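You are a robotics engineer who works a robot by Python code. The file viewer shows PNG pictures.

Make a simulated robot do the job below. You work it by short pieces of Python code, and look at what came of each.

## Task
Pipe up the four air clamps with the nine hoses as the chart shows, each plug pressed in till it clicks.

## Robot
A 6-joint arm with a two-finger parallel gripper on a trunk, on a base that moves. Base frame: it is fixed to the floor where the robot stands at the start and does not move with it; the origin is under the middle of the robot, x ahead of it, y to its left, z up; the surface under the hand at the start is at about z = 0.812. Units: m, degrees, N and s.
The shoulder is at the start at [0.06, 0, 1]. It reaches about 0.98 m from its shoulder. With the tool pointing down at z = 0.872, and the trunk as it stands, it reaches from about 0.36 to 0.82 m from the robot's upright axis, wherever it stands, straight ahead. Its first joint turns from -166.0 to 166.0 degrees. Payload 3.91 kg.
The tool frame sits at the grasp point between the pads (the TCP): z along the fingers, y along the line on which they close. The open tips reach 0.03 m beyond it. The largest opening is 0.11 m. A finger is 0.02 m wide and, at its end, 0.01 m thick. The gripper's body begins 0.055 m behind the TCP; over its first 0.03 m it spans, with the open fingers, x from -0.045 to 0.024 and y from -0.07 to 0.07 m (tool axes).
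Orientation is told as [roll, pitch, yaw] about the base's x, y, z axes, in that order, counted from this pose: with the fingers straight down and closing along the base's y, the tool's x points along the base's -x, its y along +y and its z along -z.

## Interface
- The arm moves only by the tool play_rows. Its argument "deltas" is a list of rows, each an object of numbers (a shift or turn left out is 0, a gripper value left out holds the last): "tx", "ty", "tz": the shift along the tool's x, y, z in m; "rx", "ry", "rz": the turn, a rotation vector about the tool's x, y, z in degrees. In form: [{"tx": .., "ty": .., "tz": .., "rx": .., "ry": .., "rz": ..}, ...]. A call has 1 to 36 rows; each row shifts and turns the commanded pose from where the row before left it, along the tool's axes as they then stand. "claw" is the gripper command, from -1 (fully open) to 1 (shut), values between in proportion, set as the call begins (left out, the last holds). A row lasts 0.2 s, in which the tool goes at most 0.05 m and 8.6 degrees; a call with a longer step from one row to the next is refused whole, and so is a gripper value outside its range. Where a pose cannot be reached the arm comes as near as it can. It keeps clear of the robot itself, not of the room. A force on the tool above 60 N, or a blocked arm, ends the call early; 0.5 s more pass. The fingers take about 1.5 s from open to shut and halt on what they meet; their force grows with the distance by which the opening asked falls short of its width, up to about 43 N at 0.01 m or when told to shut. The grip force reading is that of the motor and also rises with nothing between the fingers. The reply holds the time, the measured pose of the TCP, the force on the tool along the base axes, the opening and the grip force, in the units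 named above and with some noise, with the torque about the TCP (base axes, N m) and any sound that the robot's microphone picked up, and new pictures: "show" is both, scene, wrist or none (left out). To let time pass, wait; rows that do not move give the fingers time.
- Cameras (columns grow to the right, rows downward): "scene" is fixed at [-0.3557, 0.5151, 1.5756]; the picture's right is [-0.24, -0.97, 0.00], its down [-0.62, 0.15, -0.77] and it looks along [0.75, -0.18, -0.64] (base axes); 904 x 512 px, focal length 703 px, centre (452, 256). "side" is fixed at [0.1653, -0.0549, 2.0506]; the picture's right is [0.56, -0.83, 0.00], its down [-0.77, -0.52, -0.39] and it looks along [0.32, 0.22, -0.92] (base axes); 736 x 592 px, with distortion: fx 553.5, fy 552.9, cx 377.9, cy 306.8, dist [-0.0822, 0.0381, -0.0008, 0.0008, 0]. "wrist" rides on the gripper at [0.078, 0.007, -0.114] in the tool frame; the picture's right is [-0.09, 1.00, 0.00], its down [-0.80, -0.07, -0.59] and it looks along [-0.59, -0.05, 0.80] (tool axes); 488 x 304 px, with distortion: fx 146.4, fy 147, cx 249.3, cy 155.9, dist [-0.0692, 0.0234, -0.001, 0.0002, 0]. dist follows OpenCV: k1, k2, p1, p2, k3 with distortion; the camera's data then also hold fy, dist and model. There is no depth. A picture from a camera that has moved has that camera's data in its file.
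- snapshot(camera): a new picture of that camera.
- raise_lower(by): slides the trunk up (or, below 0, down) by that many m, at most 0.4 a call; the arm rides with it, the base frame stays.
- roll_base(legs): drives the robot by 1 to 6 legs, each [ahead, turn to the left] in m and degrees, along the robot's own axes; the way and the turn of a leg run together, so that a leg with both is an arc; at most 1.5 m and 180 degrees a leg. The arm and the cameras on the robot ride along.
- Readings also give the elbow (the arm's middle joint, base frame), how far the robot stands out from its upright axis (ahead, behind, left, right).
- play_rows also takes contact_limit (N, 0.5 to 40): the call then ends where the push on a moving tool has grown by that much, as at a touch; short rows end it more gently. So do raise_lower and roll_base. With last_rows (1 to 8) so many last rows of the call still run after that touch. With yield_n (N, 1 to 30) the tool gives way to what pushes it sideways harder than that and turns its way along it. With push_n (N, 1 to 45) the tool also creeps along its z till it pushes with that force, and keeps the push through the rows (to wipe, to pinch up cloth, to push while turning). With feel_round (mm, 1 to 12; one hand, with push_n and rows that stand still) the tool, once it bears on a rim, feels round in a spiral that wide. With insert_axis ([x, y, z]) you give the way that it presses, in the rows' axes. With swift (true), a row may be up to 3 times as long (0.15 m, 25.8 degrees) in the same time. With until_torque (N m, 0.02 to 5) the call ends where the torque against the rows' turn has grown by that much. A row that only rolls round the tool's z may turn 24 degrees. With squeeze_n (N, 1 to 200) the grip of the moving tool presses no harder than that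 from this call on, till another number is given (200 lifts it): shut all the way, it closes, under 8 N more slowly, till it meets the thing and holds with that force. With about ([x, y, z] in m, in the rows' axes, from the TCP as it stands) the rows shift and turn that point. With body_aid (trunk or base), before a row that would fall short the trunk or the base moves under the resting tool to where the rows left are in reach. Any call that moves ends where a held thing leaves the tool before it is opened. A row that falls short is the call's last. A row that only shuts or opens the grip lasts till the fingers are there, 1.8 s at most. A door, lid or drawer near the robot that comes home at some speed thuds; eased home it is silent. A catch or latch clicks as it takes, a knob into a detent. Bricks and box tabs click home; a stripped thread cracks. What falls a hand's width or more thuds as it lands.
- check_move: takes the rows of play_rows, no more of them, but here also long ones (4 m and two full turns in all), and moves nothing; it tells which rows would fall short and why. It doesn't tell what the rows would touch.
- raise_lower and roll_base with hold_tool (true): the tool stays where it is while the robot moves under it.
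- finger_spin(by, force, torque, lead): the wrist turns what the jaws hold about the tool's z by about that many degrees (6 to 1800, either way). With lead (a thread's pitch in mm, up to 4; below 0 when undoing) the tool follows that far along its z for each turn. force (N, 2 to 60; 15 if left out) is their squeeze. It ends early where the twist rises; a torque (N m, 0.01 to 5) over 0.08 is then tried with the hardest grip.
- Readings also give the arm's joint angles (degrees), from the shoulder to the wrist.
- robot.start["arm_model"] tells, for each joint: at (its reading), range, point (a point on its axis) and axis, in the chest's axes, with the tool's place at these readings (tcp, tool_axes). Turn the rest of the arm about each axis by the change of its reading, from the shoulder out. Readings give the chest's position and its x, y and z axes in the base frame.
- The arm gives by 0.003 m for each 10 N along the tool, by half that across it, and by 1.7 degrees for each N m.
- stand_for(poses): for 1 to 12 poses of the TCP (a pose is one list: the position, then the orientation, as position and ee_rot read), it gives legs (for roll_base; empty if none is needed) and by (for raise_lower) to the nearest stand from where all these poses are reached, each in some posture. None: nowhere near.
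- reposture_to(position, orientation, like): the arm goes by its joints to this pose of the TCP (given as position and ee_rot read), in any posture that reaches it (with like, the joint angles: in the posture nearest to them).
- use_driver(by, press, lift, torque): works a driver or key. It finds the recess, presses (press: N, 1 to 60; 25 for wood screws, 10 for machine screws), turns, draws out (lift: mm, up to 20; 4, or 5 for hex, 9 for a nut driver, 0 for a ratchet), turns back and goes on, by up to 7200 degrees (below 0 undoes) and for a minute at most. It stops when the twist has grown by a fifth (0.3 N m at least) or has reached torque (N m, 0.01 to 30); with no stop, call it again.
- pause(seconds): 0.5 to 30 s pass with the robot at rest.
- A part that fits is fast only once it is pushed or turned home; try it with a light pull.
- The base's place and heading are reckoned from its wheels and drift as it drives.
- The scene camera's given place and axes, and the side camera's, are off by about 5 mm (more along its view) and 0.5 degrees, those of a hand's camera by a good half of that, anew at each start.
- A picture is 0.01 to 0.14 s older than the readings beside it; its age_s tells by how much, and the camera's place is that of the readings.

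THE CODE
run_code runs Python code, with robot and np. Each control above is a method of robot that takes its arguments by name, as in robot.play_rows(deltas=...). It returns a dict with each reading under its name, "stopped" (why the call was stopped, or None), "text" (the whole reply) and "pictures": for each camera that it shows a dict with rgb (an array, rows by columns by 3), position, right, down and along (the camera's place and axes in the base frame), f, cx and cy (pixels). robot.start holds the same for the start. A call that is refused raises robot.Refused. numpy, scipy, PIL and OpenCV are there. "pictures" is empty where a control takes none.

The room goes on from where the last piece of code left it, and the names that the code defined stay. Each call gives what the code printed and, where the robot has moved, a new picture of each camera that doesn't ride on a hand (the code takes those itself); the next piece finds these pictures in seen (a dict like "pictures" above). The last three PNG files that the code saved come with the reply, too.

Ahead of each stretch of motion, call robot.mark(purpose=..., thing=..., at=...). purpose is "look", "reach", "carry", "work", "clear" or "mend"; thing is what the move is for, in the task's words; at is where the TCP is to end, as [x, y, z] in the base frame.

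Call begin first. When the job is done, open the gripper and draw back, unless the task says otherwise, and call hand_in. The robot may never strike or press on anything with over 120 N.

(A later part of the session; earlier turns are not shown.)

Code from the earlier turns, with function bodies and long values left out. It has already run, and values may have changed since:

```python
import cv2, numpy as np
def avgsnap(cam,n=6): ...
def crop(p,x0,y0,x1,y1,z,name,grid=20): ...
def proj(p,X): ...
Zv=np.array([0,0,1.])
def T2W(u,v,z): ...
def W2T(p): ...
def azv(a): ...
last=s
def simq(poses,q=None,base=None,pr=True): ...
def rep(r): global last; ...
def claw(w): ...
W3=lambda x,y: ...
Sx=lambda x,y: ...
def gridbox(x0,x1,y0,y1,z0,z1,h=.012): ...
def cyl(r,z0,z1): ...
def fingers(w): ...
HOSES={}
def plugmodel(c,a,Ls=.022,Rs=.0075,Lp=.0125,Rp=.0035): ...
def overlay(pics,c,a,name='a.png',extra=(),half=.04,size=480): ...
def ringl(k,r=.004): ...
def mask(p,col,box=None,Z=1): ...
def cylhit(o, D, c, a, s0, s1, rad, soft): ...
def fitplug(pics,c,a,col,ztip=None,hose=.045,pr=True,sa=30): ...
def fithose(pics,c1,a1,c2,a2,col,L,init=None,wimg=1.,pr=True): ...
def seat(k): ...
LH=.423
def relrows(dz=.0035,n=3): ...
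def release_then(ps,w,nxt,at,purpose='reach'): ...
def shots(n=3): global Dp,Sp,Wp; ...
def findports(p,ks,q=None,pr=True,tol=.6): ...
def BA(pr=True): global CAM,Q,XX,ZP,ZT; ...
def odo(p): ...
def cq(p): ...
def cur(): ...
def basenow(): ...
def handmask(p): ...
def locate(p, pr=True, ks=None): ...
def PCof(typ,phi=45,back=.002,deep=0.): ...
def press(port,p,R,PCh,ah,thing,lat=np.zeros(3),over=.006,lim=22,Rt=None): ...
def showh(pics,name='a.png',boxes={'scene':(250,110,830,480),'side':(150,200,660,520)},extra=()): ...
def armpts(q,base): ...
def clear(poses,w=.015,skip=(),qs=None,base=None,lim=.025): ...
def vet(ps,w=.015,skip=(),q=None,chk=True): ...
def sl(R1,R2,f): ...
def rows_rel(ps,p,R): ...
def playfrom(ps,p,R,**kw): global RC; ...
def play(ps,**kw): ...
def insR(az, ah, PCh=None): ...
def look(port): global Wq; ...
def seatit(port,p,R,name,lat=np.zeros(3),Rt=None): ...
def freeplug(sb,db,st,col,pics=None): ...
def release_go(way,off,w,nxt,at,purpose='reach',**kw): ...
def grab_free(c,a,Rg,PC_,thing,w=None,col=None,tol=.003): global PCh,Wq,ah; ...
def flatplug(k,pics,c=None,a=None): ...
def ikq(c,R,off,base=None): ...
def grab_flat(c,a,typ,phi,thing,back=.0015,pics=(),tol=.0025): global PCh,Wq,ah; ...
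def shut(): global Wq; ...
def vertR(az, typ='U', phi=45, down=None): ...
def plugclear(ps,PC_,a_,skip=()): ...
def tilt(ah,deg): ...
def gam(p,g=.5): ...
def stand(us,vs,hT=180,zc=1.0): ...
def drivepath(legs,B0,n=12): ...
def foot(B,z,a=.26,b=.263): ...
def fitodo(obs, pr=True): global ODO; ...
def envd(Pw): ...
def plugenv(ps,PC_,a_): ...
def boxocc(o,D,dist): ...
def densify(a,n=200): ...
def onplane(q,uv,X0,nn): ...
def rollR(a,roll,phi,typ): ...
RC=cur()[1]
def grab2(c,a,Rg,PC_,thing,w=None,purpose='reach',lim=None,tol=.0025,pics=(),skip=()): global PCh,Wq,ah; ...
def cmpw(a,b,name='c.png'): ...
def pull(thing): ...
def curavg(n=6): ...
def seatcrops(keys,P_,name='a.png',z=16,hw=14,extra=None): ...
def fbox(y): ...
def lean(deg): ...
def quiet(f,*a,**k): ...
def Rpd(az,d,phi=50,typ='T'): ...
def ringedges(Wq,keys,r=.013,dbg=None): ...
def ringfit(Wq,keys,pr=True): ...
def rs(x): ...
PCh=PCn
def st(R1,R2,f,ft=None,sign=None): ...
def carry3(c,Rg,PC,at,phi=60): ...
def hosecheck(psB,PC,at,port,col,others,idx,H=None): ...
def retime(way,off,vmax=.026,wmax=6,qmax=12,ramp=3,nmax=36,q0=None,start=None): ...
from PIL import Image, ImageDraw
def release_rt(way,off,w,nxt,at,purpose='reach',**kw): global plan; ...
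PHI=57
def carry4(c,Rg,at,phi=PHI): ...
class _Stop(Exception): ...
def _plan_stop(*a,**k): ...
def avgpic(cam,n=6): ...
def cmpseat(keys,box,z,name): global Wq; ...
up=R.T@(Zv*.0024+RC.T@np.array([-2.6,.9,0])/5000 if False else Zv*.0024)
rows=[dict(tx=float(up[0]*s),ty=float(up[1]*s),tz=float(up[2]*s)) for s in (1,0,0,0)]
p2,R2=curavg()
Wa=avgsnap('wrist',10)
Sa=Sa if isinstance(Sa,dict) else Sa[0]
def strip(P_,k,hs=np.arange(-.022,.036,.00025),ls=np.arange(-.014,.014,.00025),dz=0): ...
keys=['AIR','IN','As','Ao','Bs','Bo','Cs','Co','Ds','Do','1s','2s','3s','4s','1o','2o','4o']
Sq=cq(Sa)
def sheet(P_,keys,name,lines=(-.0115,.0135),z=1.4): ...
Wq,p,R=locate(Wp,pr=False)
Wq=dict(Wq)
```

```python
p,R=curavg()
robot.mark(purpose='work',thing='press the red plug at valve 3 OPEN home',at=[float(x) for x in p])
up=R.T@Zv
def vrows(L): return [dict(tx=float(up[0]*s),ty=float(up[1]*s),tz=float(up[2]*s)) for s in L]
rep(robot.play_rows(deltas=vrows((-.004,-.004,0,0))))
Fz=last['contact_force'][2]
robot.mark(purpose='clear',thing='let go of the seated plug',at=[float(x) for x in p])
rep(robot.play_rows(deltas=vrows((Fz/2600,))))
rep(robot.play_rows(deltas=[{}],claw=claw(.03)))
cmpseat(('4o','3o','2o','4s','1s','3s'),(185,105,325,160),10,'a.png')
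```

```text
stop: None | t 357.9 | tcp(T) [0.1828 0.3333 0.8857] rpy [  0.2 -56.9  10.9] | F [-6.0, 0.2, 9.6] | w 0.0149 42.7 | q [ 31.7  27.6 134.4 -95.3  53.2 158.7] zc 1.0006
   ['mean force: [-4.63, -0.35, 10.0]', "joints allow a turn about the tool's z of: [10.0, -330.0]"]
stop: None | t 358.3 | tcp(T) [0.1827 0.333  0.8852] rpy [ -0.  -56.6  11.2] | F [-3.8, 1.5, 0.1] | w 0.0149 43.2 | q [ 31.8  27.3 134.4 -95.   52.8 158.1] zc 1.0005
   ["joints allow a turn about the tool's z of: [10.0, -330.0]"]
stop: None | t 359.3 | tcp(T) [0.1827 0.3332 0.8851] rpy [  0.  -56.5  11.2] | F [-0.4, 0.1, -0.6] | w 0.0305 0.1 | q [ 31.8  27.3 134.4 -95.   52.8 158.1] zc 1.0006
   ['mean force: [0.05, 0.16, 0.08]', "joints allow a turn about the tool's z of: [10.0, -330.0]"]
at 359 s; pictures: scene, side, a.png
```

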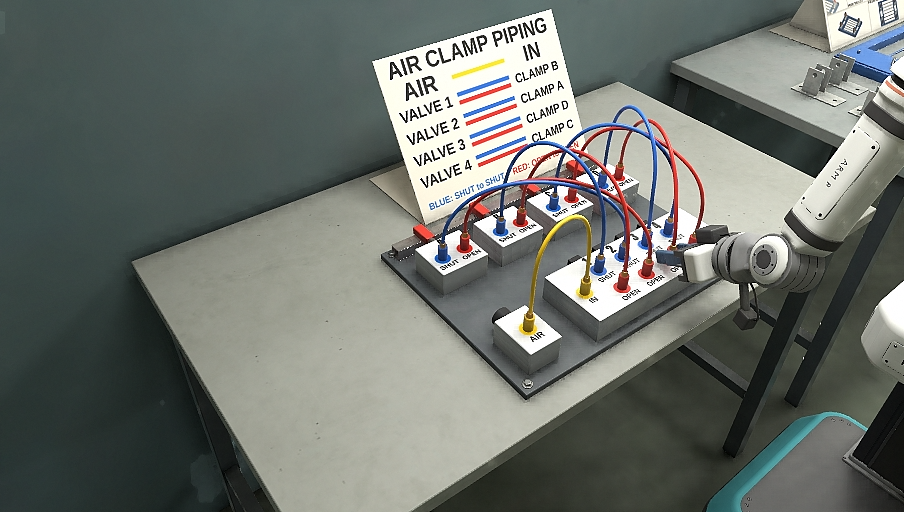

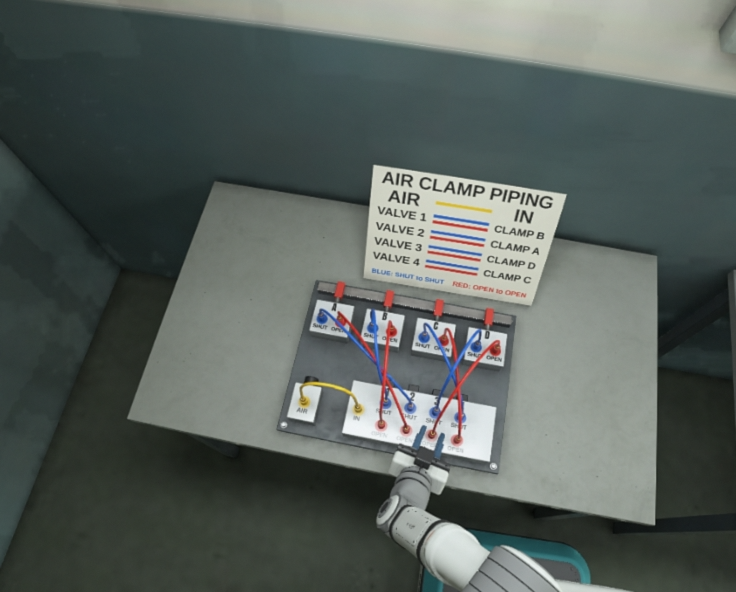

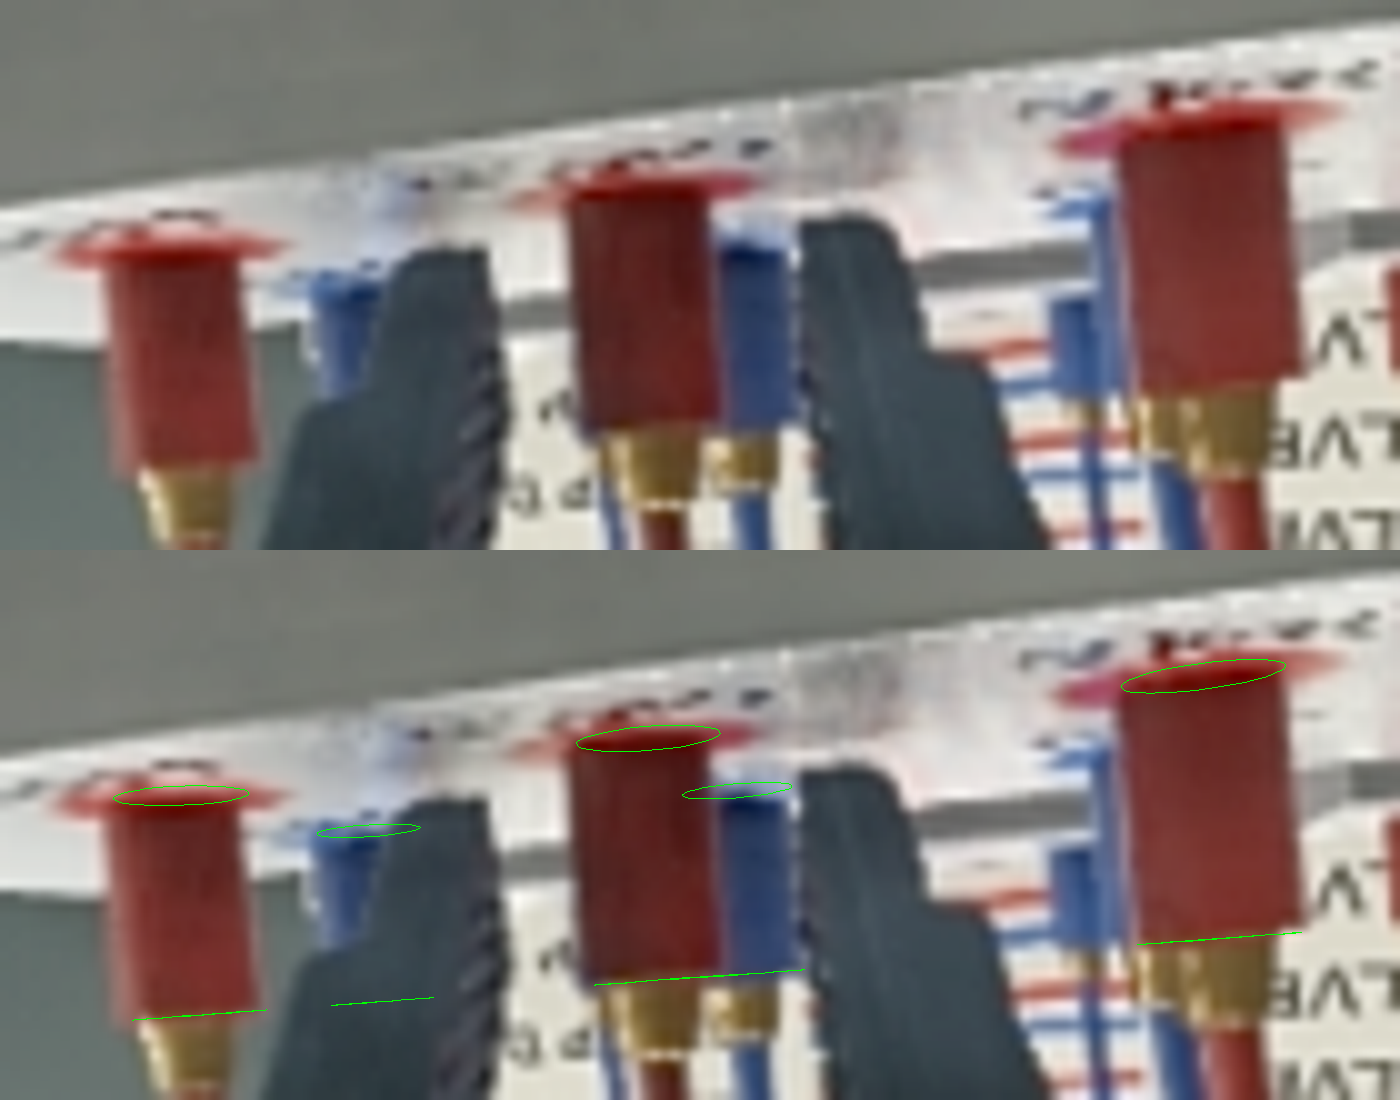

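```python
Sa=avgsnap('scene',12); Sq=cq(Sa)
import cv2
def prof(P_,k,r,hs,ls):
    s=seat(k); tc=P_['position']-s; tc[2]=0; tc/=np.linalg.norm(tc); e=np.cross(Zv,tc)
    G=s+hs[:,None,None]*Zv+ls[None,:,None]*e+np.sqrt(r*r-ls**2)[None,:,None]*tc
    uv=proj(P_,G.reshape(-1,3)).reshape(len(hs),len(ls),2)
    return cv2.remap(P_['rgb'].astype(np.float32),uv[...,0].astype(np.float32),uv[...,1].astype(np.float32),cv2.INTER_CUBIC).mean(1)
hs=np.arange(.004,.026,.0001)
for k in ['As','Bs','Cs','Ds','1s','4s','Ao','Bo','Co','Do','1o','2o','AIR','IN']:
    c=prof(Sq,k,.0065,hs,np.linspace(-.003,.003,7)); Y=c@[.3,.59,.11]
    m=(hs>.009)&(hs<.019); i=np.argmax(np.where(m,Y,-1))
    c2_=prof(Sq,k,.005,hs,np.linspace(-.002,.002,5))
    if k[1]=='s': s_=c2_[:,0]-c2_[:,2]
    elif k[1]=='o': s_=c2_[:,1]/(c2_[:,0]+1)
    else: s_=-(c2_@[.3,.59,.11])
    lo=s_[(hs>.005)&(hs<.009)].mean(); hi=s_[(hs>.016)&(hs<.021)].max(); j=np.argmax((s_>(lo+hi)/2)&(hs>.010))
    print(k,'rim peak mm',round(hs[i]*1e3,1),'brass from mm',round(hs[j]*1e3,1))
sheet(Sq,['As','Bs','Cs','Ds','Ao','Bo','Co','Do','4s'],'a.png',z=1.45)
crop(Sa,535,155,640,220,13,'b.png',10)
```

```text
As rim peak mm 13.0 brass from mm 13.2
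Bs rim peak mm 12.6 brass from mm 13.5
Cs rim peak mm 12.2 brass from mm 13.4
Ds rim peak mm 14.6 brass from mm 15.3
1s rim peak mm 13.9 brass from mm 14.3
4s rim peak mm 13.5 brass from mm 13.7
Ao rim peak mm 13.3 brass from mm 15.2
Bo rim peak mm 12.8 brass from mm 12.9
Co rim peak mm 13.5 brass from mm 16.5
Do rim peak mm 12.7 brass from mm 14.7
1o rim peak mm 14.7 brass from mm 13.3
2o rim peak mm 12.7 brass from mm 11.2
AIR rim peak mm 13.2 brass from mm 13.8
IN rim peak mm 13.1 brass from mm 13.7
at 359 s; pictures: a.png, b.png
```

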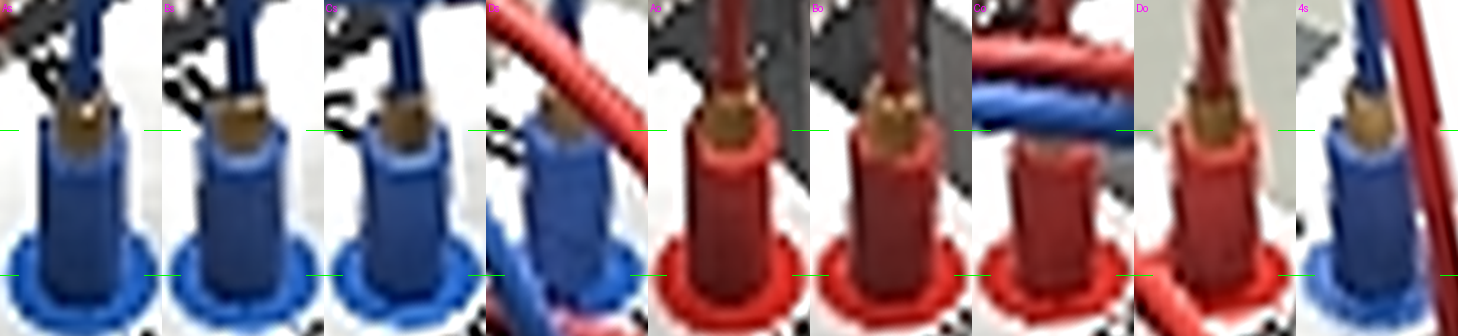

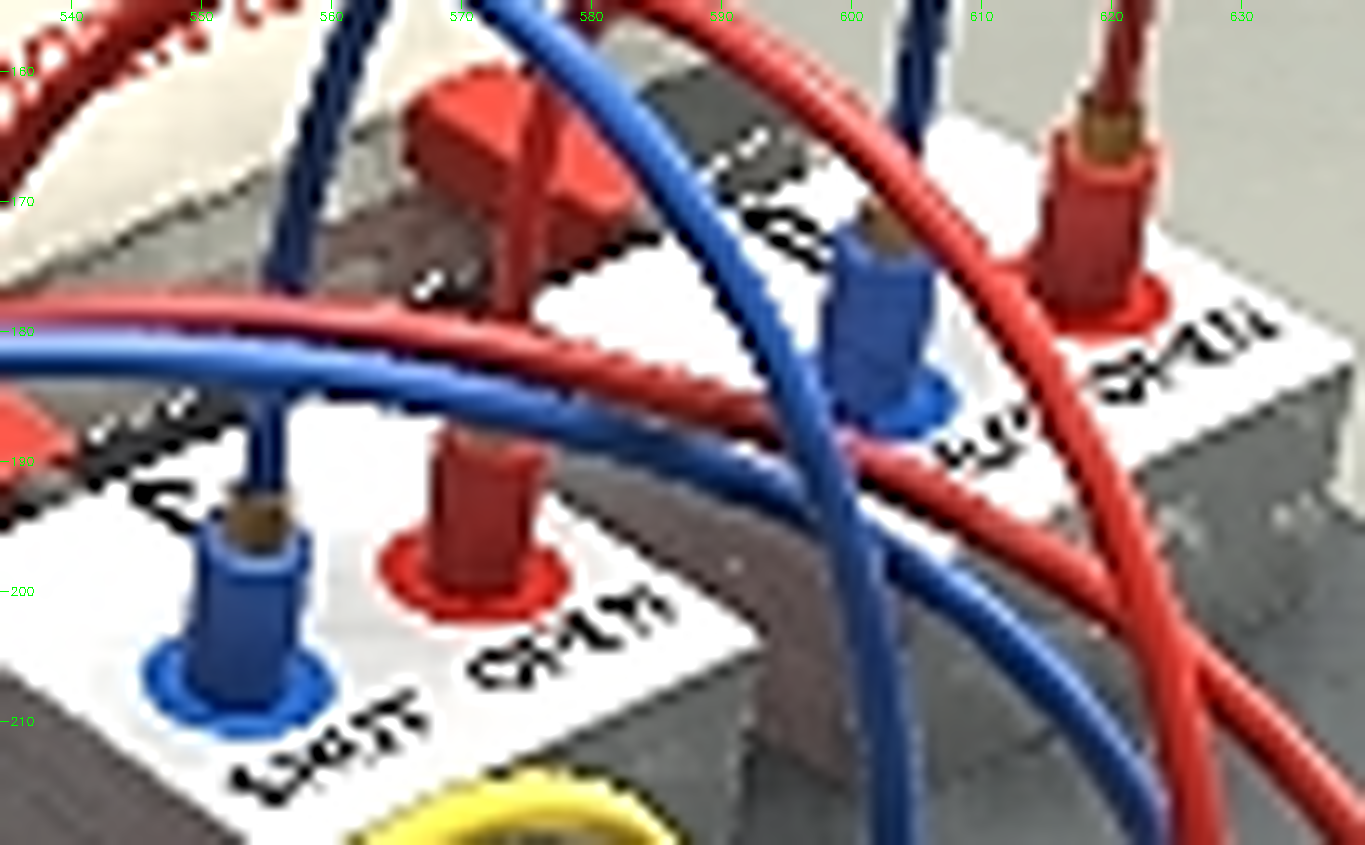

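```python
shots()
for k,(a_,b_,col) in dict(b4=('Ds','3s','b'),r4=('Do','3o','r')).items():
    HOSES[k]=fithose([Sp,Dp],seat(a_),-Zv,seat(b_),-Zv,col,LH,init=HOSES[k])
showh([Sp,Dp],'a.png')
S=seat('Ds')+.0018*Zv
for phi in (40,45,50):
    PC_,at_,nt_=PCof('T',phi,-.001,.002)
    for az in (50,55,60,65,70,80,90):
        Ri=insR(az,at_)
        try: k=ikq(S,Ri,PC_)
        except Exception as e: k=None
        poses=[(S+s*(.04*azv(az)+.03*Zv)-Ri@PC_,Ri) for s in (0,.5,1)]
        print(phi,az,k,quiet(clear,poses,w=.025,skip=('Ds',),qs=None)[1])
```

```text
apex [0.2107 0.4848 1.0528] len 0.423
apex [0.2309 0.4586 1.0337] len 0.423
40 50 (array([83., 58., 57., 29., 92., 43.]), 23) clear {'fing': (0.0076, 'D', 0)} hoses {('r4', 'body'): (0.018, 0), ('b4', 'fing'): (0.01, 0), ('r4', 'fing'): (0.002, 0)}
40 55 (array([82., 60., 54., 27., 96., 41.]), 19) clear {'fing': (0.0076, 'D', 0)} hoses {('r4', 'body'): (0.021, 0), ('b4', 'fing'): (0.01, 0), ('r4', 'fing'): (0.004, 0)}
40 60 (array([81., 62., 50., 25., 99., 38.]), 16) clear {'fing': (0.0076, 'D', 0)} hoses {('r4', 'body'): (0.024, 0), ('b4', 'fing'): (0.01, 0), ('r4', 'fing'): (0.006, 0)}
40 65 (array([ 80.,  64.,  46.,  23., 103.,  35.]), 12) clear {'fing': (0.0076, 'D', 0)} hoses {('b4', 'fing'): (0.01, 0), ('r4', 'fing'): (0.008, 0)}
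40 70 (array([ 80.,  66.,  42.,  21., 106.,  32.]), 9) clear {'fing': (0.0076, 'D', 0)} hoses {('b4', 'fing'): (0.01, 0), ('r4', 'fing'): (0.009, 0)}
40 80 (array([ 78.,  70.,  34.,  17., 113.,  26.]), 2) clear {'fing': (0.0076, 'D', 0)} hoses {('b4', 'fing'): (0.01, 0), ('r4', 'fing'): (0.012, 0)}
40 90 (array([ 76.,  74.,  26.,  12., 119.,  18.]), -4) clear {'fing': (0.0076, 'D', 0)} hoses {('b4', 'fing'): (0.01, 0), ('r4', 'fing'): (0.013, 0)}
45 50 (array([84., 61., 54., 32., 97., 43.]), 18) clear {'fing': (0.007, 'D', 0)} hoses {('r4', 'body'): (0.023, 0), ('b4', 'fing'): (0.01, 0), ('r4', 'fing'): (0.002, 0)}
45 55 (array([ 83.,  63.,  49.,  30., 101.,  41.]), 14) clear {'fing': (0.007, 'D', 0)} hoses {('b4', 'fing'): (0.01, 0), ('r4', 'fing'): (0.004, 0)}
45 60 (array([ 82.,  66.,  45.,  28., 105.,  39.]), 10) clear {'fing': (0.007, 'D', 0)} hoses {('b4', 'fing'): (0.01, 0), ('r4', 'fing'): (0.006, 0)}
45 65 (array([ 81.,  68.,  40.,  26., 109.,  36.]), 6) clear {'fing': (0.007, 'D', 0)} hoses {('b4', 'fing'): (0.01, 0), ('r4', 'fing'): (0.008, 0)}
45 70 (array([ 80.,  71.,  35.,  24., 113.,  34.]), 2) clear {'wrist': (0.0371, 'chart', 2), 'fing': (0.007, 'D', 0)} hoses {('b4', 'fing'): (0.01, 0), ('r4', 'fing'): (0.009, 0)}
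45 80 (array([ 78.,  77.,  21.,  20., 123.,  29.]), -8) clear {'wrist': (0.0282, 'chart', 2), 'fing': (0.007, 'D', 0)} hoses {('b4', 'fing'): (0.01, 0), ('r4', 'fing'): (0.012, 0)}
45 90 (array([ 76.,  91.,  -7.,  16., 139.,  24.]), -99) clear {'wrist': (0.0242, 'chart', 2), 'fing': (0.007, 'D', 0)} hoses {('b4', 'fing'): (0.01, 0), ('r4', 'fing'): (0.013, 0)}
50 50 (array([ 84.,  64.,  50.,  35., 102.,  44.]), 13) clear {'fing': (0.0064, 'D', 0)} hoses {('b4', 'fing'): (0.01, 0), ('r4', 'fing'): (0.002, 0)}
50 55 (array([ 84.,  67.,  45.,  33., 106.,  42.]), 9) clear {'fing': (0.0064, 'D', 0)} hoses {('b4', 'fing'): (0.01, 0), ('r4', 'fing'): (0.005, 0)}
50 60 (array([ 83.,  70.,  39.,  31., 111.,  40.]), 4) clear {'wrist': (0.0324, 'chart', 2), 'fing': (0.0064, 'D', 0)} hoses {('b4', 'fing'): (0.01, 0), ('r4', 'fing'): (0.007, 0)}
50 65 (array([ 82.,  73.,  33.,  30., 116.,  38.]), -1) clear {'wrist': (0.0233, 'chart', 2), 'fing': (0.0064, 'D', 0)} hoses {('b4', 'fing'): (0.01, 0), ('r4', 'fing'): (0.008, 0)}
50 70 (array([ 81.,  77.,  24.,  28., 121.,  37.]), -6) clear {'wrist': (0.0159, 'chart', 2), 'fing': (0.0064, 'D', 0)} hoses {('b4', 'fing'): (0.01, 0), ('r4', 'fing'): (0.01, 0)}
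50 80 (array([ 79.,  79.,  20.,  22., 126.,  29.]), -99) clear {'wrist': (0.0064, 'chart', 2), 'fing': (0.0064, 'D', 0)} hoses {('b4', 'fing'): (0.01, 0), ('r4', 'fing'): (0.012, 0)}
50 90 (array([ 77.,  82.,  14.,  15., 132.,  20.]), -99) clear {'wrist': (0.0023, 'chart', 2), 'fing': (0.0064, 'D', 0)} hoses {('b4', 'fing'): (0.01, 0), ('r4', 'fing'): (0.014, 0)}
at 359 s; pictures: a.png
```

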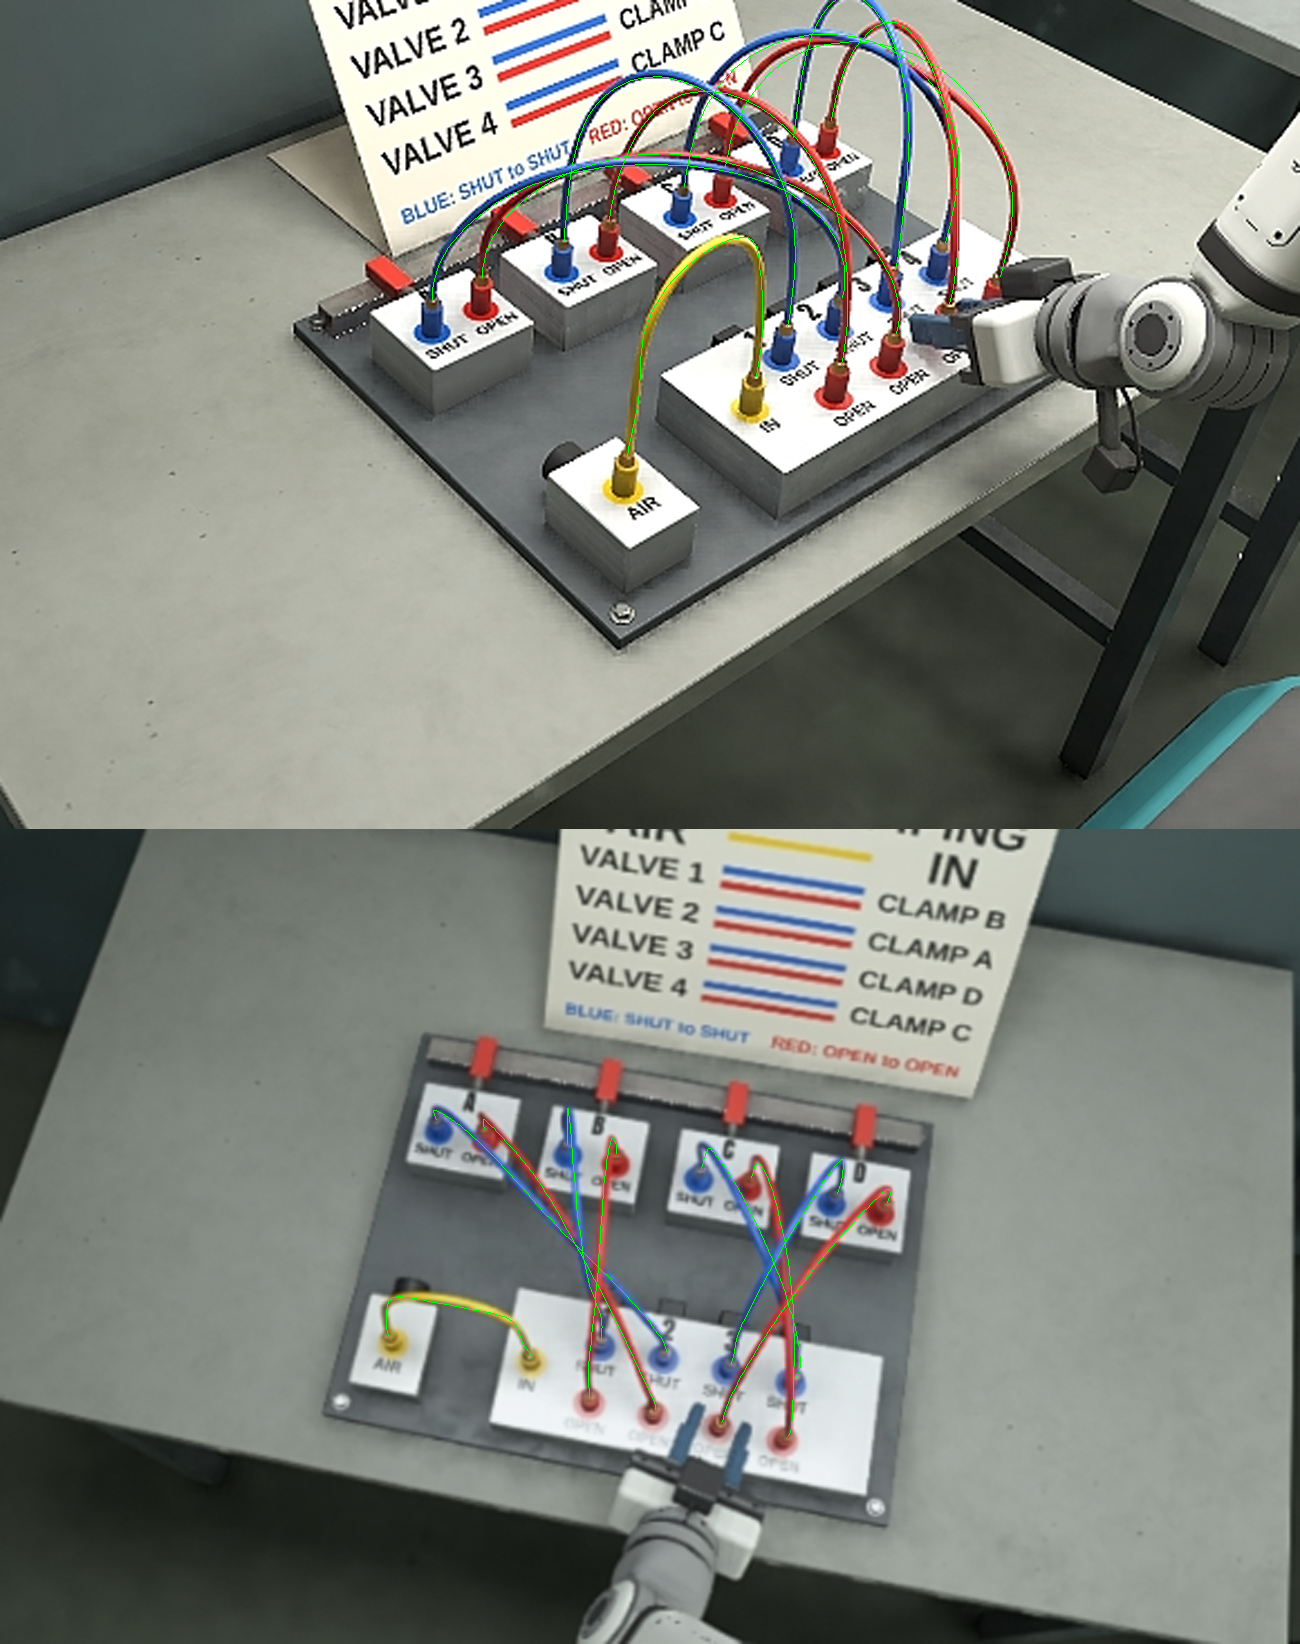

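```python
PHD=42; AZD=62
PCd,atd,ntd=PCof('T',PHD,-.001,.003); print(PCd,atd)
Rd_=insR(AZD,atd)
p,R=cur(); c0=p+R@PCh
Rv=Rpd(-98,36,PHI,'U')
pre=S+.04*azv(AZD)+.036*Zv
way=[(c0+.04*azv(-102)+.02*Zv,R),(T2W(.20,.305,.92),Rpd(-102,72,PHI,'U')),(T2W(.30,.305,.945),Rpd(-100,46,PHI,'U')),(T2W(.405,.42,.96),Rpd(-104,28,PHI,'U')),(T2W(.40,.575,.965),st(Rpd(-104,28,PHI,'U'),Rd_,.55)),(T2W(.325,.635,.945),st(Rpd(-104,28,PHI,'U'),Rd_,.95)),(pre,Rd_)]
ps=retime(way,PCd,vmax=.034,wmax=7.5,qmax=14)
qs=vet(ps,w=.03,skip=('3o',))
plugenv(ps,PCd,atd)
for i,((pp,RR),q) in enumerate(zip(ps,qs)): print(i,np.round(W2T(pp+RR@PCd),3),np.round(q))
for i in range(len(ps)-10,len(ps)): print(i,quiet(clear,[ps[i]],w=.025,qs=[qs[i]],lim=.05)[1])
```

```text
[-0.0029 -0.      0.0287] [-0.6691  0.      0.7431]
rows 36 speed factor 1.04
n 36 q end [ 83.  74.  20.  27. 118.  43.] min [ 27.  -1.   6. -93.  34.  19.] max [ 90.  80. 137.  28. 126. 158.] step [ 7.  8. 14. 10.  8. 14.] margin -11 err 0.0219
clear {'fing': (0.0074, 'valve', 0)} hoses {('r1', 'fing'): (0.022, 0), ('r4', 'fing'): (0.012, 0)}
would fall short: row 23, 25, 27 (row 23: joint 5 at its end (1 is at the shoulder); short by 0.008 m and 1.0 degrees; the last pose is in reach with the trunk moved by 0.05 m; with body_aid the robot looks for a place from which the rows are in reach)
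  plug to room 0.028 D row 33 | chart []
0 [0.186 0.347 0.876] [ 30.  27. 135. -93.  53. 158.]
1 [0.182 0.326 0.885] [ 27.  24. 136. -89.  54. 156.]
2 [0.187 0.31  0.901] [ 27.  18. 137. -81.  49. 147.]
3 [0.196 0.307 0.913] [ 31.  13. 136. -73.  43. 135.]
4 [0.21  0.305 0.921] [ 34.   9. 137. -64.  39. 122.]
5 [0.229 0.305 0.927] [ 39.   5. 137. -54.  36. 109.]
6 [0.247 0.305 0.932] [ 44.   3. 137. -44.  34.  96.]
7 [0.264 0.305 0.936] [ 48.   1. 137. -34.  34.  82.]
8 [0.282 0.306 0.94 ] [ 53.  -0. 136. -24.  35.  68.]
9 [0.302 0.312 0.945] [ 59.  -1. 135. -15.  37.  55.]
10 [0.323 0.331 0.948] [ 66.   1. 131.  -8.  41.  43.]
11 [0.345 0.354 0.951] [ 72.   4. 127.  -4.  45.  35.]
12 [0.367 0.378 0.955] [ 77.   7. 122.  -1.  49.  28.]
13 [0.388 0.403 0.958] [ 82.  11. 116.   1.  55.  23.]
14 [0.401 0.432 0.96 ] [ 85.  16. 109.   3.  61.  20.]
15 [0.403 0.463 0.961] [ 87.  22. 100.   5.  67.  19.]
16 [0.403 0.494 0.962] [88. 28. 91.  7. 74. 19.]
17 [0.402 0.525 0.963] [89. 34. 81.  9. 81. 20.]
18 [0.399 0.554 0.964] [90. 41. 70. 11. 89. 21.]
19 [0.389 0.58  0.962] [90. 48. 58. 13. 97. 24.]
20 [0.37  0.599 0.957] [ 89.  56.  46.  16. 105.  28.]
21 [0.352 0.613 0.952] [ 88.  63.  32.  19. 113.  33.]
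22 [0.341 0.62  0.949] [ 88.  71.  18.  22. 121.  37.]
23 [0.338 0.622 0.947] [ 87.  75.  11.  23. 125.  39.]
24 [0.334 0.624 0.946] [ 87.  77.   8.  24. 126.  40.]
25 [0.332 0.624 0.945] [ 87.  76.   9.  24. 126.  40.]
26 [0.326 0.626 0.942] [ 87.  75.  12.  24. 124.  40.]
27 [0.322 0.626 0.94 ] [ 87.  76.  11.  25. 125.  41.]
28 [0.307 0.623 0.931] [ 86.  77.  11.  26. 125.  43.]
29 [0.306 0.623 0.93 ] [ 85.  77.  11.  26. 125.  43.]
30 [0.305 0.622 0.929] [ 85.  77.  11.  26. 125.  43.]
31 [0.289 0.614 0.918] [ 84.  80.   6.  28. 126.  46.]
32 [0.286 0.613 0.916] [ 84.  75.  17.  27. 121.  43.]
33 [0.282 0.611 0.913] [ 84.  74.  20.  27. 119.  42.]
34 [0.277 0.608 0.909] [ 83.  76.  16.  28. 121.  44.]
35 [0.273 0.605 0.906] [ 83.  74.  20.  27. 118.  43.]
26 clear {} hoses {}
27 clear {} hoses {}
28 clear {} hoses {('r4', 'fing'): (0.046, 0)}
29 clear {} hoses {('r4', 'fing'): (0.045, 0)}
30 clear {} hoses {('r4', 'fing'): (0.043, 0)}
31 clear {} hoses {('b4', 'fing'): (0.043, 0), ('r4', 'fing'): (0.027, 0)}
32 clear {} hoses {('b4', 'fing'): (0.041, 0), ('r4', 'fing'): (0.025, 0)}
33 clear {} hoses {('b4', 'fing'): (0.037, 0), ('r4', 'fing'): (0.021, 0)}
34 clear {} hoses {('b4', 'fing'): (0.032, 0), ('r4', 'fing'): (0.018, 0)}
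35 clear {} hoses {('b4', 'fing'): (0.03, 0), ('r4', 'fing'): (0.017, 0)}
at 359 s; pictures: scene, side
```

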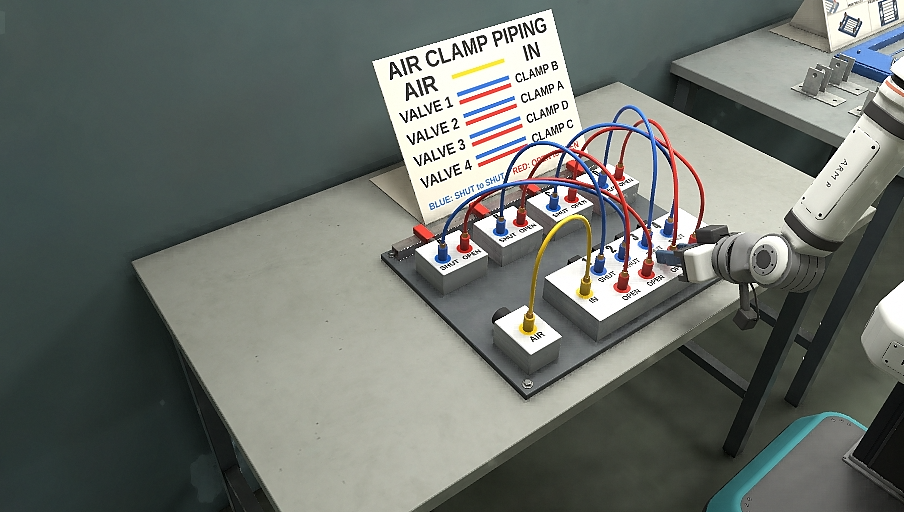

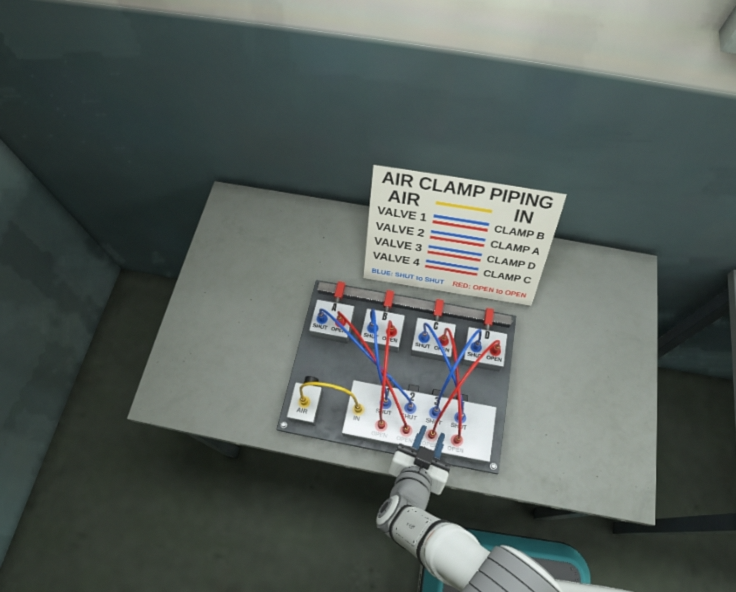

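```python
res_=[]
Rv=Rpd(-104,28,PHI,'U')
def mkway(phi,az,vb,zb,fr):
    PCd,atd,ntd=PCof('T',phi,-.001,.003); Rd_=insR(az,atd)
    pre=S+.028*azv(az)+.022*Zv
    way=[(c0+.04*azv(-102)+.02*Zv,R),(T2W(.20,.305,.92),Rpd(-102,72,PHI,'U')),(T2W(.30,.305,.945),Rpd(-100,46,PHI,'U')),(T2W(.395,.42,.95),Rv),(T2W(.385,vb-.03,zb+.02),st(Rv,Rd_,fr-.25)),(T2W(.32,vb,zb),st(Rv,Rd_,fr)),(pre,Rd_)]
    return way,PCd,atd,Rd_
for phi,az,vb,zb,fr in [(36,58,.607,.915,.85),(34,60,.607,.912,.85),(32,62,.607,.91,.9),(38,56,.607,.91,.8),(34,56,.605,.91,.85)]:
    way,PCd,atd,Rd_=mkway(phi,az,vb,zb,fr)
    ps,_=quiet(retime,way,PCd,vmax=.034,wmax=7.5,qmax=14)
    qs,t=quiet(vet,ps[-12:]+[(S-Rd_@PCd,Rd_),(S-.002*Zv-Rd_@PCd,Rd_)],w=.025,skip=('Ds',),q=quiet(simq,ps[:-12])[0][-1],chk=False)
    print(phi,az,len(ps),t)
```

```text
36 58 25 n 14 q end [81. 59. 55. 24. 93. 39.] min [79. 10. 45.  1. 52. 21.] max [ 88.  62. 119.  24. 100.  41.] step [ 4.  6. 10.  3.  7.  4.] margin 15 err 0.0
clear {'fing': (0.0062, 'D', 13)} hoses {('r4', 'fing'): (0.005, 10), ('b4', 'fing'): (0.01, 13), ('r4', 'body'): (0.016, 13)}
34 60 25 n 14 q end [80. 58. 56. 22. 92. 38.] min [79. 10. 46.  1. 51. 21.] max [ 88.  61. 119.  22.  99.  39.] step [ 4.  6. 10.  3.  7.  4.] margin 16 err 0.0
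clear {'fing': (0.0065, 'D', 13)} hoses {('r4', 'fing'): (0.005, 10), ('b4', 'fing'): (0.009, 12), ('r4', 'body'): (0.016, 13), ('b4', 'cam'): (0.021, 13)}
32 62 25 n 14 q end [80. 57. 57. 20. 91. 37.] min [79. 10. 46.  1. 51. 21.] max [ 88.  61. 119.  20.  98.  38.] step [ 4.  6. 10.  2.  7.  4.] margin 17 err 0.0
clear {'fing': (0.0068, 'D', 13)} hoses {('r4', 'fing'): (0.006, 12), ('b4', 'fing'): (0.009, 12), ('b4', 'body'): (0.024, 13), ('r4', 'body'): (0.014, 13), ('b4', 'cam'): (0.017, 13)}
38 56 25 n 14 q end [81. 59. 55. 26. 94. 40.] min [79. 10. 45.  1. 51. 21.] max [ 89.  62. 119.  26. 101.  42.] step [ 4.  6. 10.  3.  7.  5.] margin 14 err 0.0
clear {'fing': (0.0059, 'D', 13)} hoses {('r4', 'fing'): (0.004, 10), ('b4', 'fing'): (0.01, 13), ('r4', 'body'): (0.017, 13)}
34 56 25 n 14 q end [81. 57. 58. 24. 90. 40.] min [79. 10. 49.  0. 51. 21.] max [ 88.  60. 119.  24.  97.  42.] step [ 4.  6. 10.  3.  6.  4.] margin 18 err 0.0
clear {'fing': (0.0065, 'D', 13)} hoses {('r4', 'fing'): (0.003, 10), ('b4', 'fing'): (0.009, 12), ('r4', 'body'): (0.013, 13), ('b4', 'cam'): (0.021, 13)}
at 359 s; pictures: none, as the robot has not moved
```

```python
PHD,AZD=35,63
way,PCd,atd,Rd_=mkway(PHD,AZD,.611,.914,.86)
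ps=retime(way,PCd,vmax=.032,wmax=7,qmax=13)
qs,t=quiet(vet,ps,w=.025,skip=('3o',)); print(t)
_,t2=quiet(clear,ps[-12:],w=.025,qs=qs[-12:],lim=.03); print(t2)
plugenv(ps,PCd,atd)
import re
marg=int(re.search(r'margin (-?\d+)',t).group(1))
if 'every row is in reach' in t and marg>=8 and 'chart' not in t:
    robot.mark(purpose='mend',thing='blue plug at clamp D SHUT, which stands 2 mm high',at=[float(x) for x in S-Rd_@PCd])
    play(ps,claw=claw(.025))
    shots(); Wq,p,R=locate(Wp)
    d=ringfit(Wq,['Ds','Do','Co','Cs','Bo','4s','4o','3s','3o','2s','2o'])
    W_=dict(Wq); W_['position']=Wq['position']+d
    overlay([Sp,Dp,W_],S,-Zv,'a.png',extra=[ringl('Ds',.013)])
    crop(Wp,0,0,488,304,3,'b.png')
```

```text
rows 27 speed factor 0.99
n 27 q end [ 81.  63.  42.  21. 103.  38.] min [ 27.  -1.  42. -94.  34.  21.] max [ 88.  63. 137.  21. 103. 158.] step [ 6.  6. 10.  9.  6. 12.] margin 10 err 0.0
clear {'fing': (0.007, 'valve', 0)} hoses {('r1', 'fing'): (0.024, 0), ('r4', 'fing'): (0.007, 25), ('b4', 'fing'): (0.018, 26)}
every row is in reach
clear {'fing': (0.0303, 'D', 11)} hoses {('r4', 'fing'): (0.007, 10), ('b4', 'fing'): (0.018, 11)}
  plug to room 0.019 D row 24 | chart []
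stop: None | t 365.2 | tcp(T) [0.2734 0.607  0.9189] rpy [-0.5 34.8 -4. ] | F [0.4, 0.3, 0.6] | w 0.0246 0.1 | q [ 81.1  63.8  40.7  20.9 103.6  37.7] zc 1.0006
   ["joints allow a turn about the tool's z of: [130.0, -210.0]"]
no rings
edges {'Ds': 2, 'Do': 8, 'Co': 21, 'Cs': 17, 'Bo': 21, '4s': 21} d(T) mm [-1.   2.1 -2.1] r 12.9 rms 0.27
at 365 s; pictures: scene, side, a.png, b.png
```

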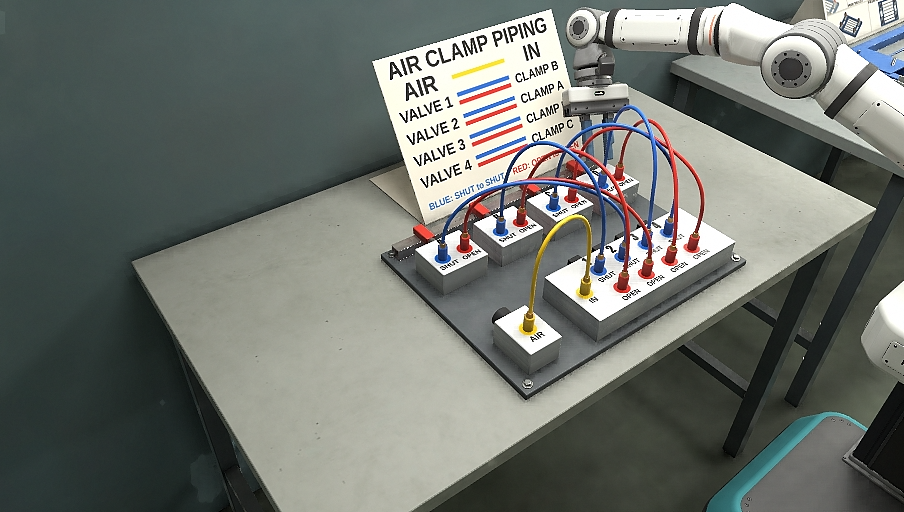

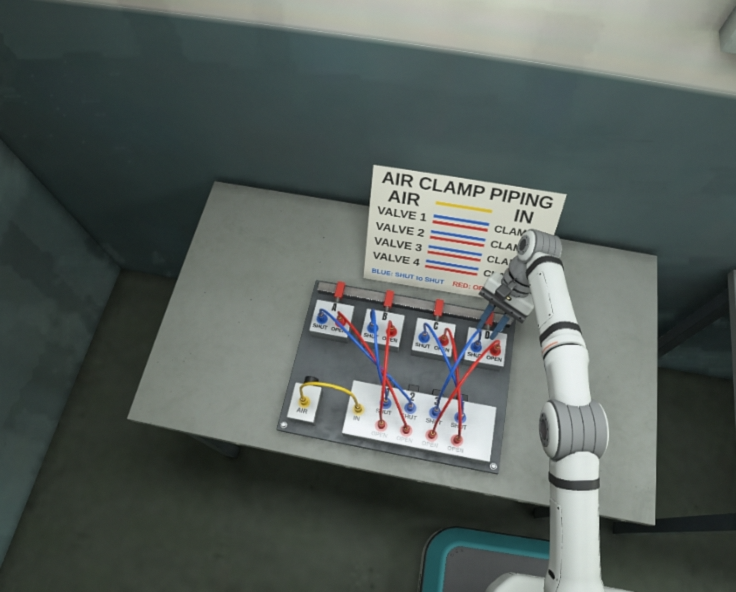

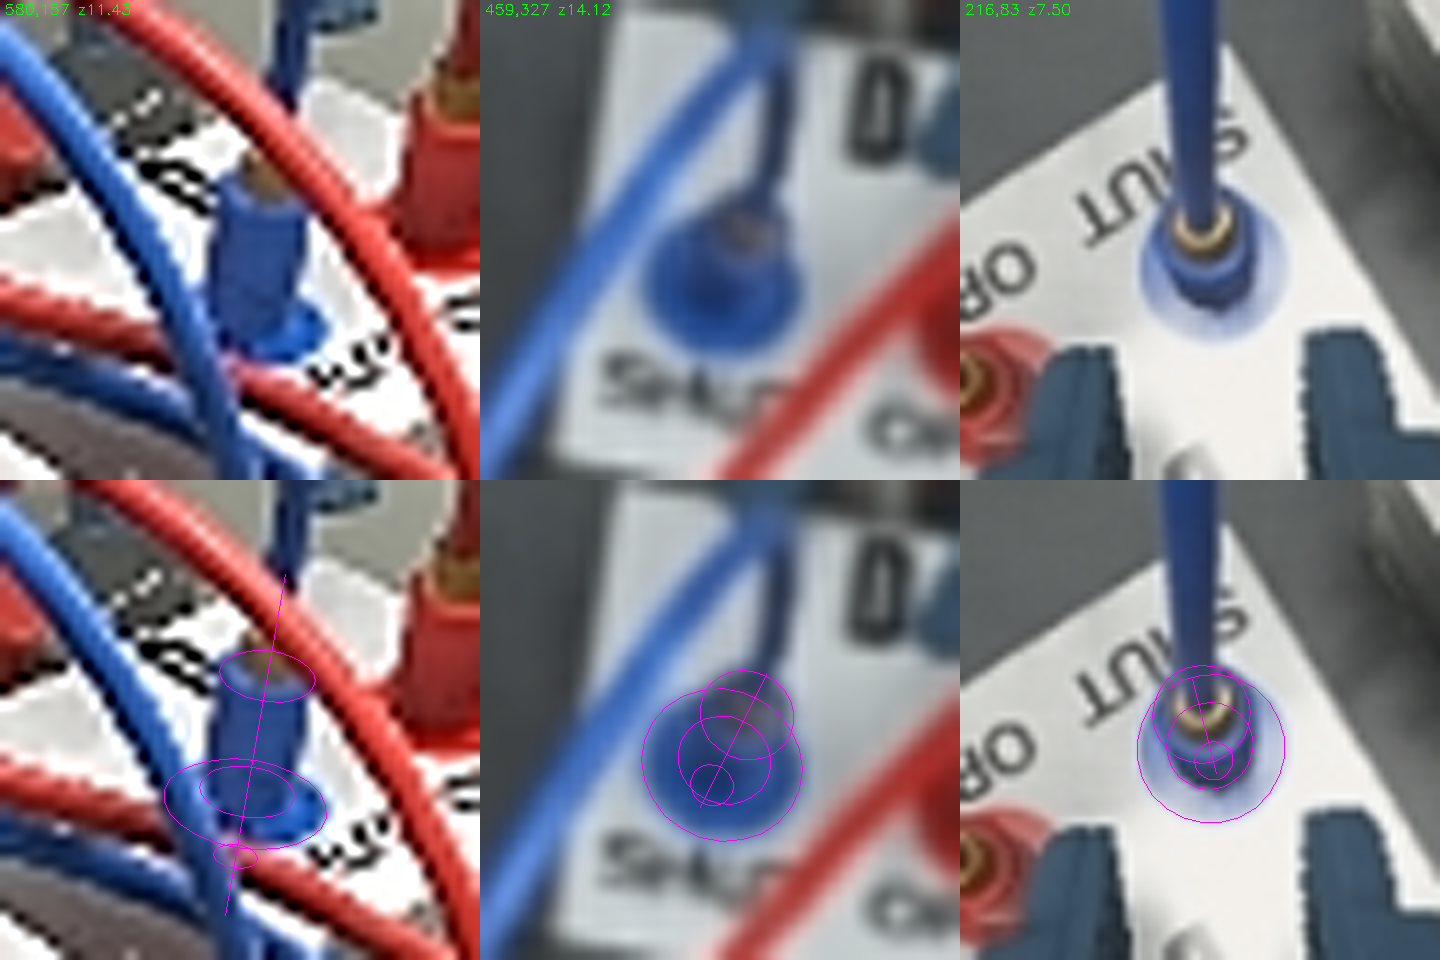

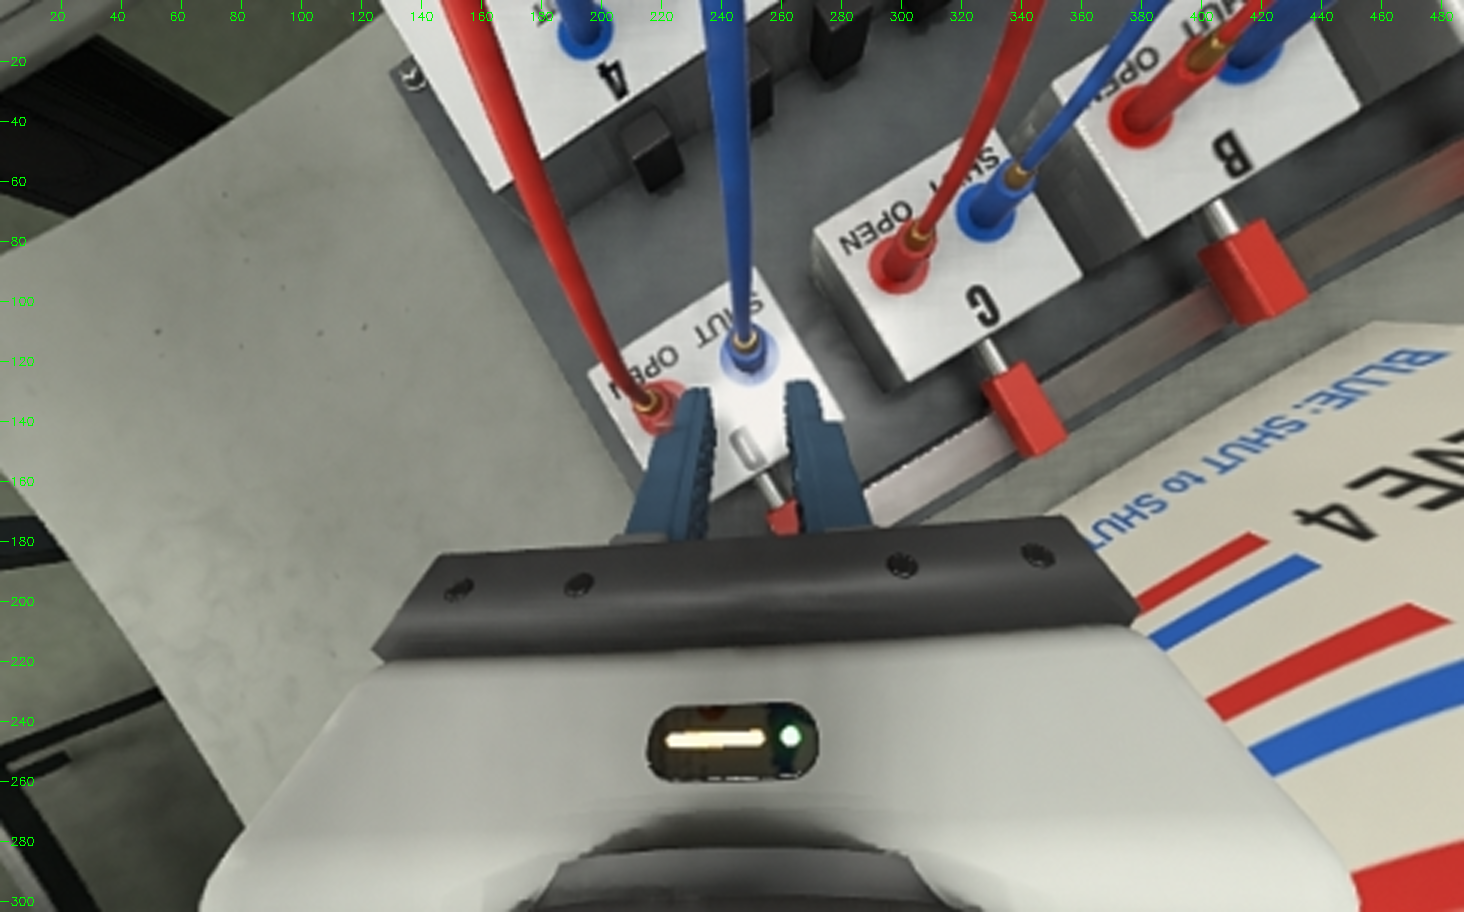

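```python
p,R=curavg()
dd=d.copy(); dd[2]=-.001
dd=dd+(-.0004)*R[:,1]   # ring lies 0.4 px further right than the model
pc=p+dd
tgt=S-Rd_@PCd
ps=[(pc+(tgt-pc)*f,sl(R,Rd_,f)) for f in (.25,.6,.88,1.)]
robot.mark(purpose='mend',thing='blue plug at clamp D SHUT',at=[float(x) for x in tgt])
playfrom(ps,pc,R)
shots(); Wq,p,R=locate(Wp,pr=False)
d2=ringfit(Wq,['Ds','Do','Co','Cs','Bo','4s'])
W_=dict(Wq); W_['position']=Wq['position']+d2
off=R.T@(S-p-d2)-PCd; print('plug off in hand mm',np.round(off*1e3,1))
overlay([Sp,Dp,W_],S,-Zv,'a.png',extra=[ringl('Ds',.013)])
```

```text
stop: None | t 366.2 | tcp(T) [0.2603 0.5802 0.8943] rpy [ 0.2 34.9 -4.1] | F [0.2, -0.5, 0.0] | w 0.0246 0.1 | q [79.9 59.2 53.7 21.6 94.9 36. ] zc 1.0006
   ["joints allow a turn about the tool's z of: [130.0, -200.0]"]
edges {'Do': 1, 'Co': 20, 'Cs': 13, 'Bo': 14, '4s': 23} d(T) mm [-0.8  2.2  0.3] r 12.9 rms 0.27
plug off in hand mm [ 0.1 -0.7 -1.2]
at 366 s; pictures: scene, side, a.png
```

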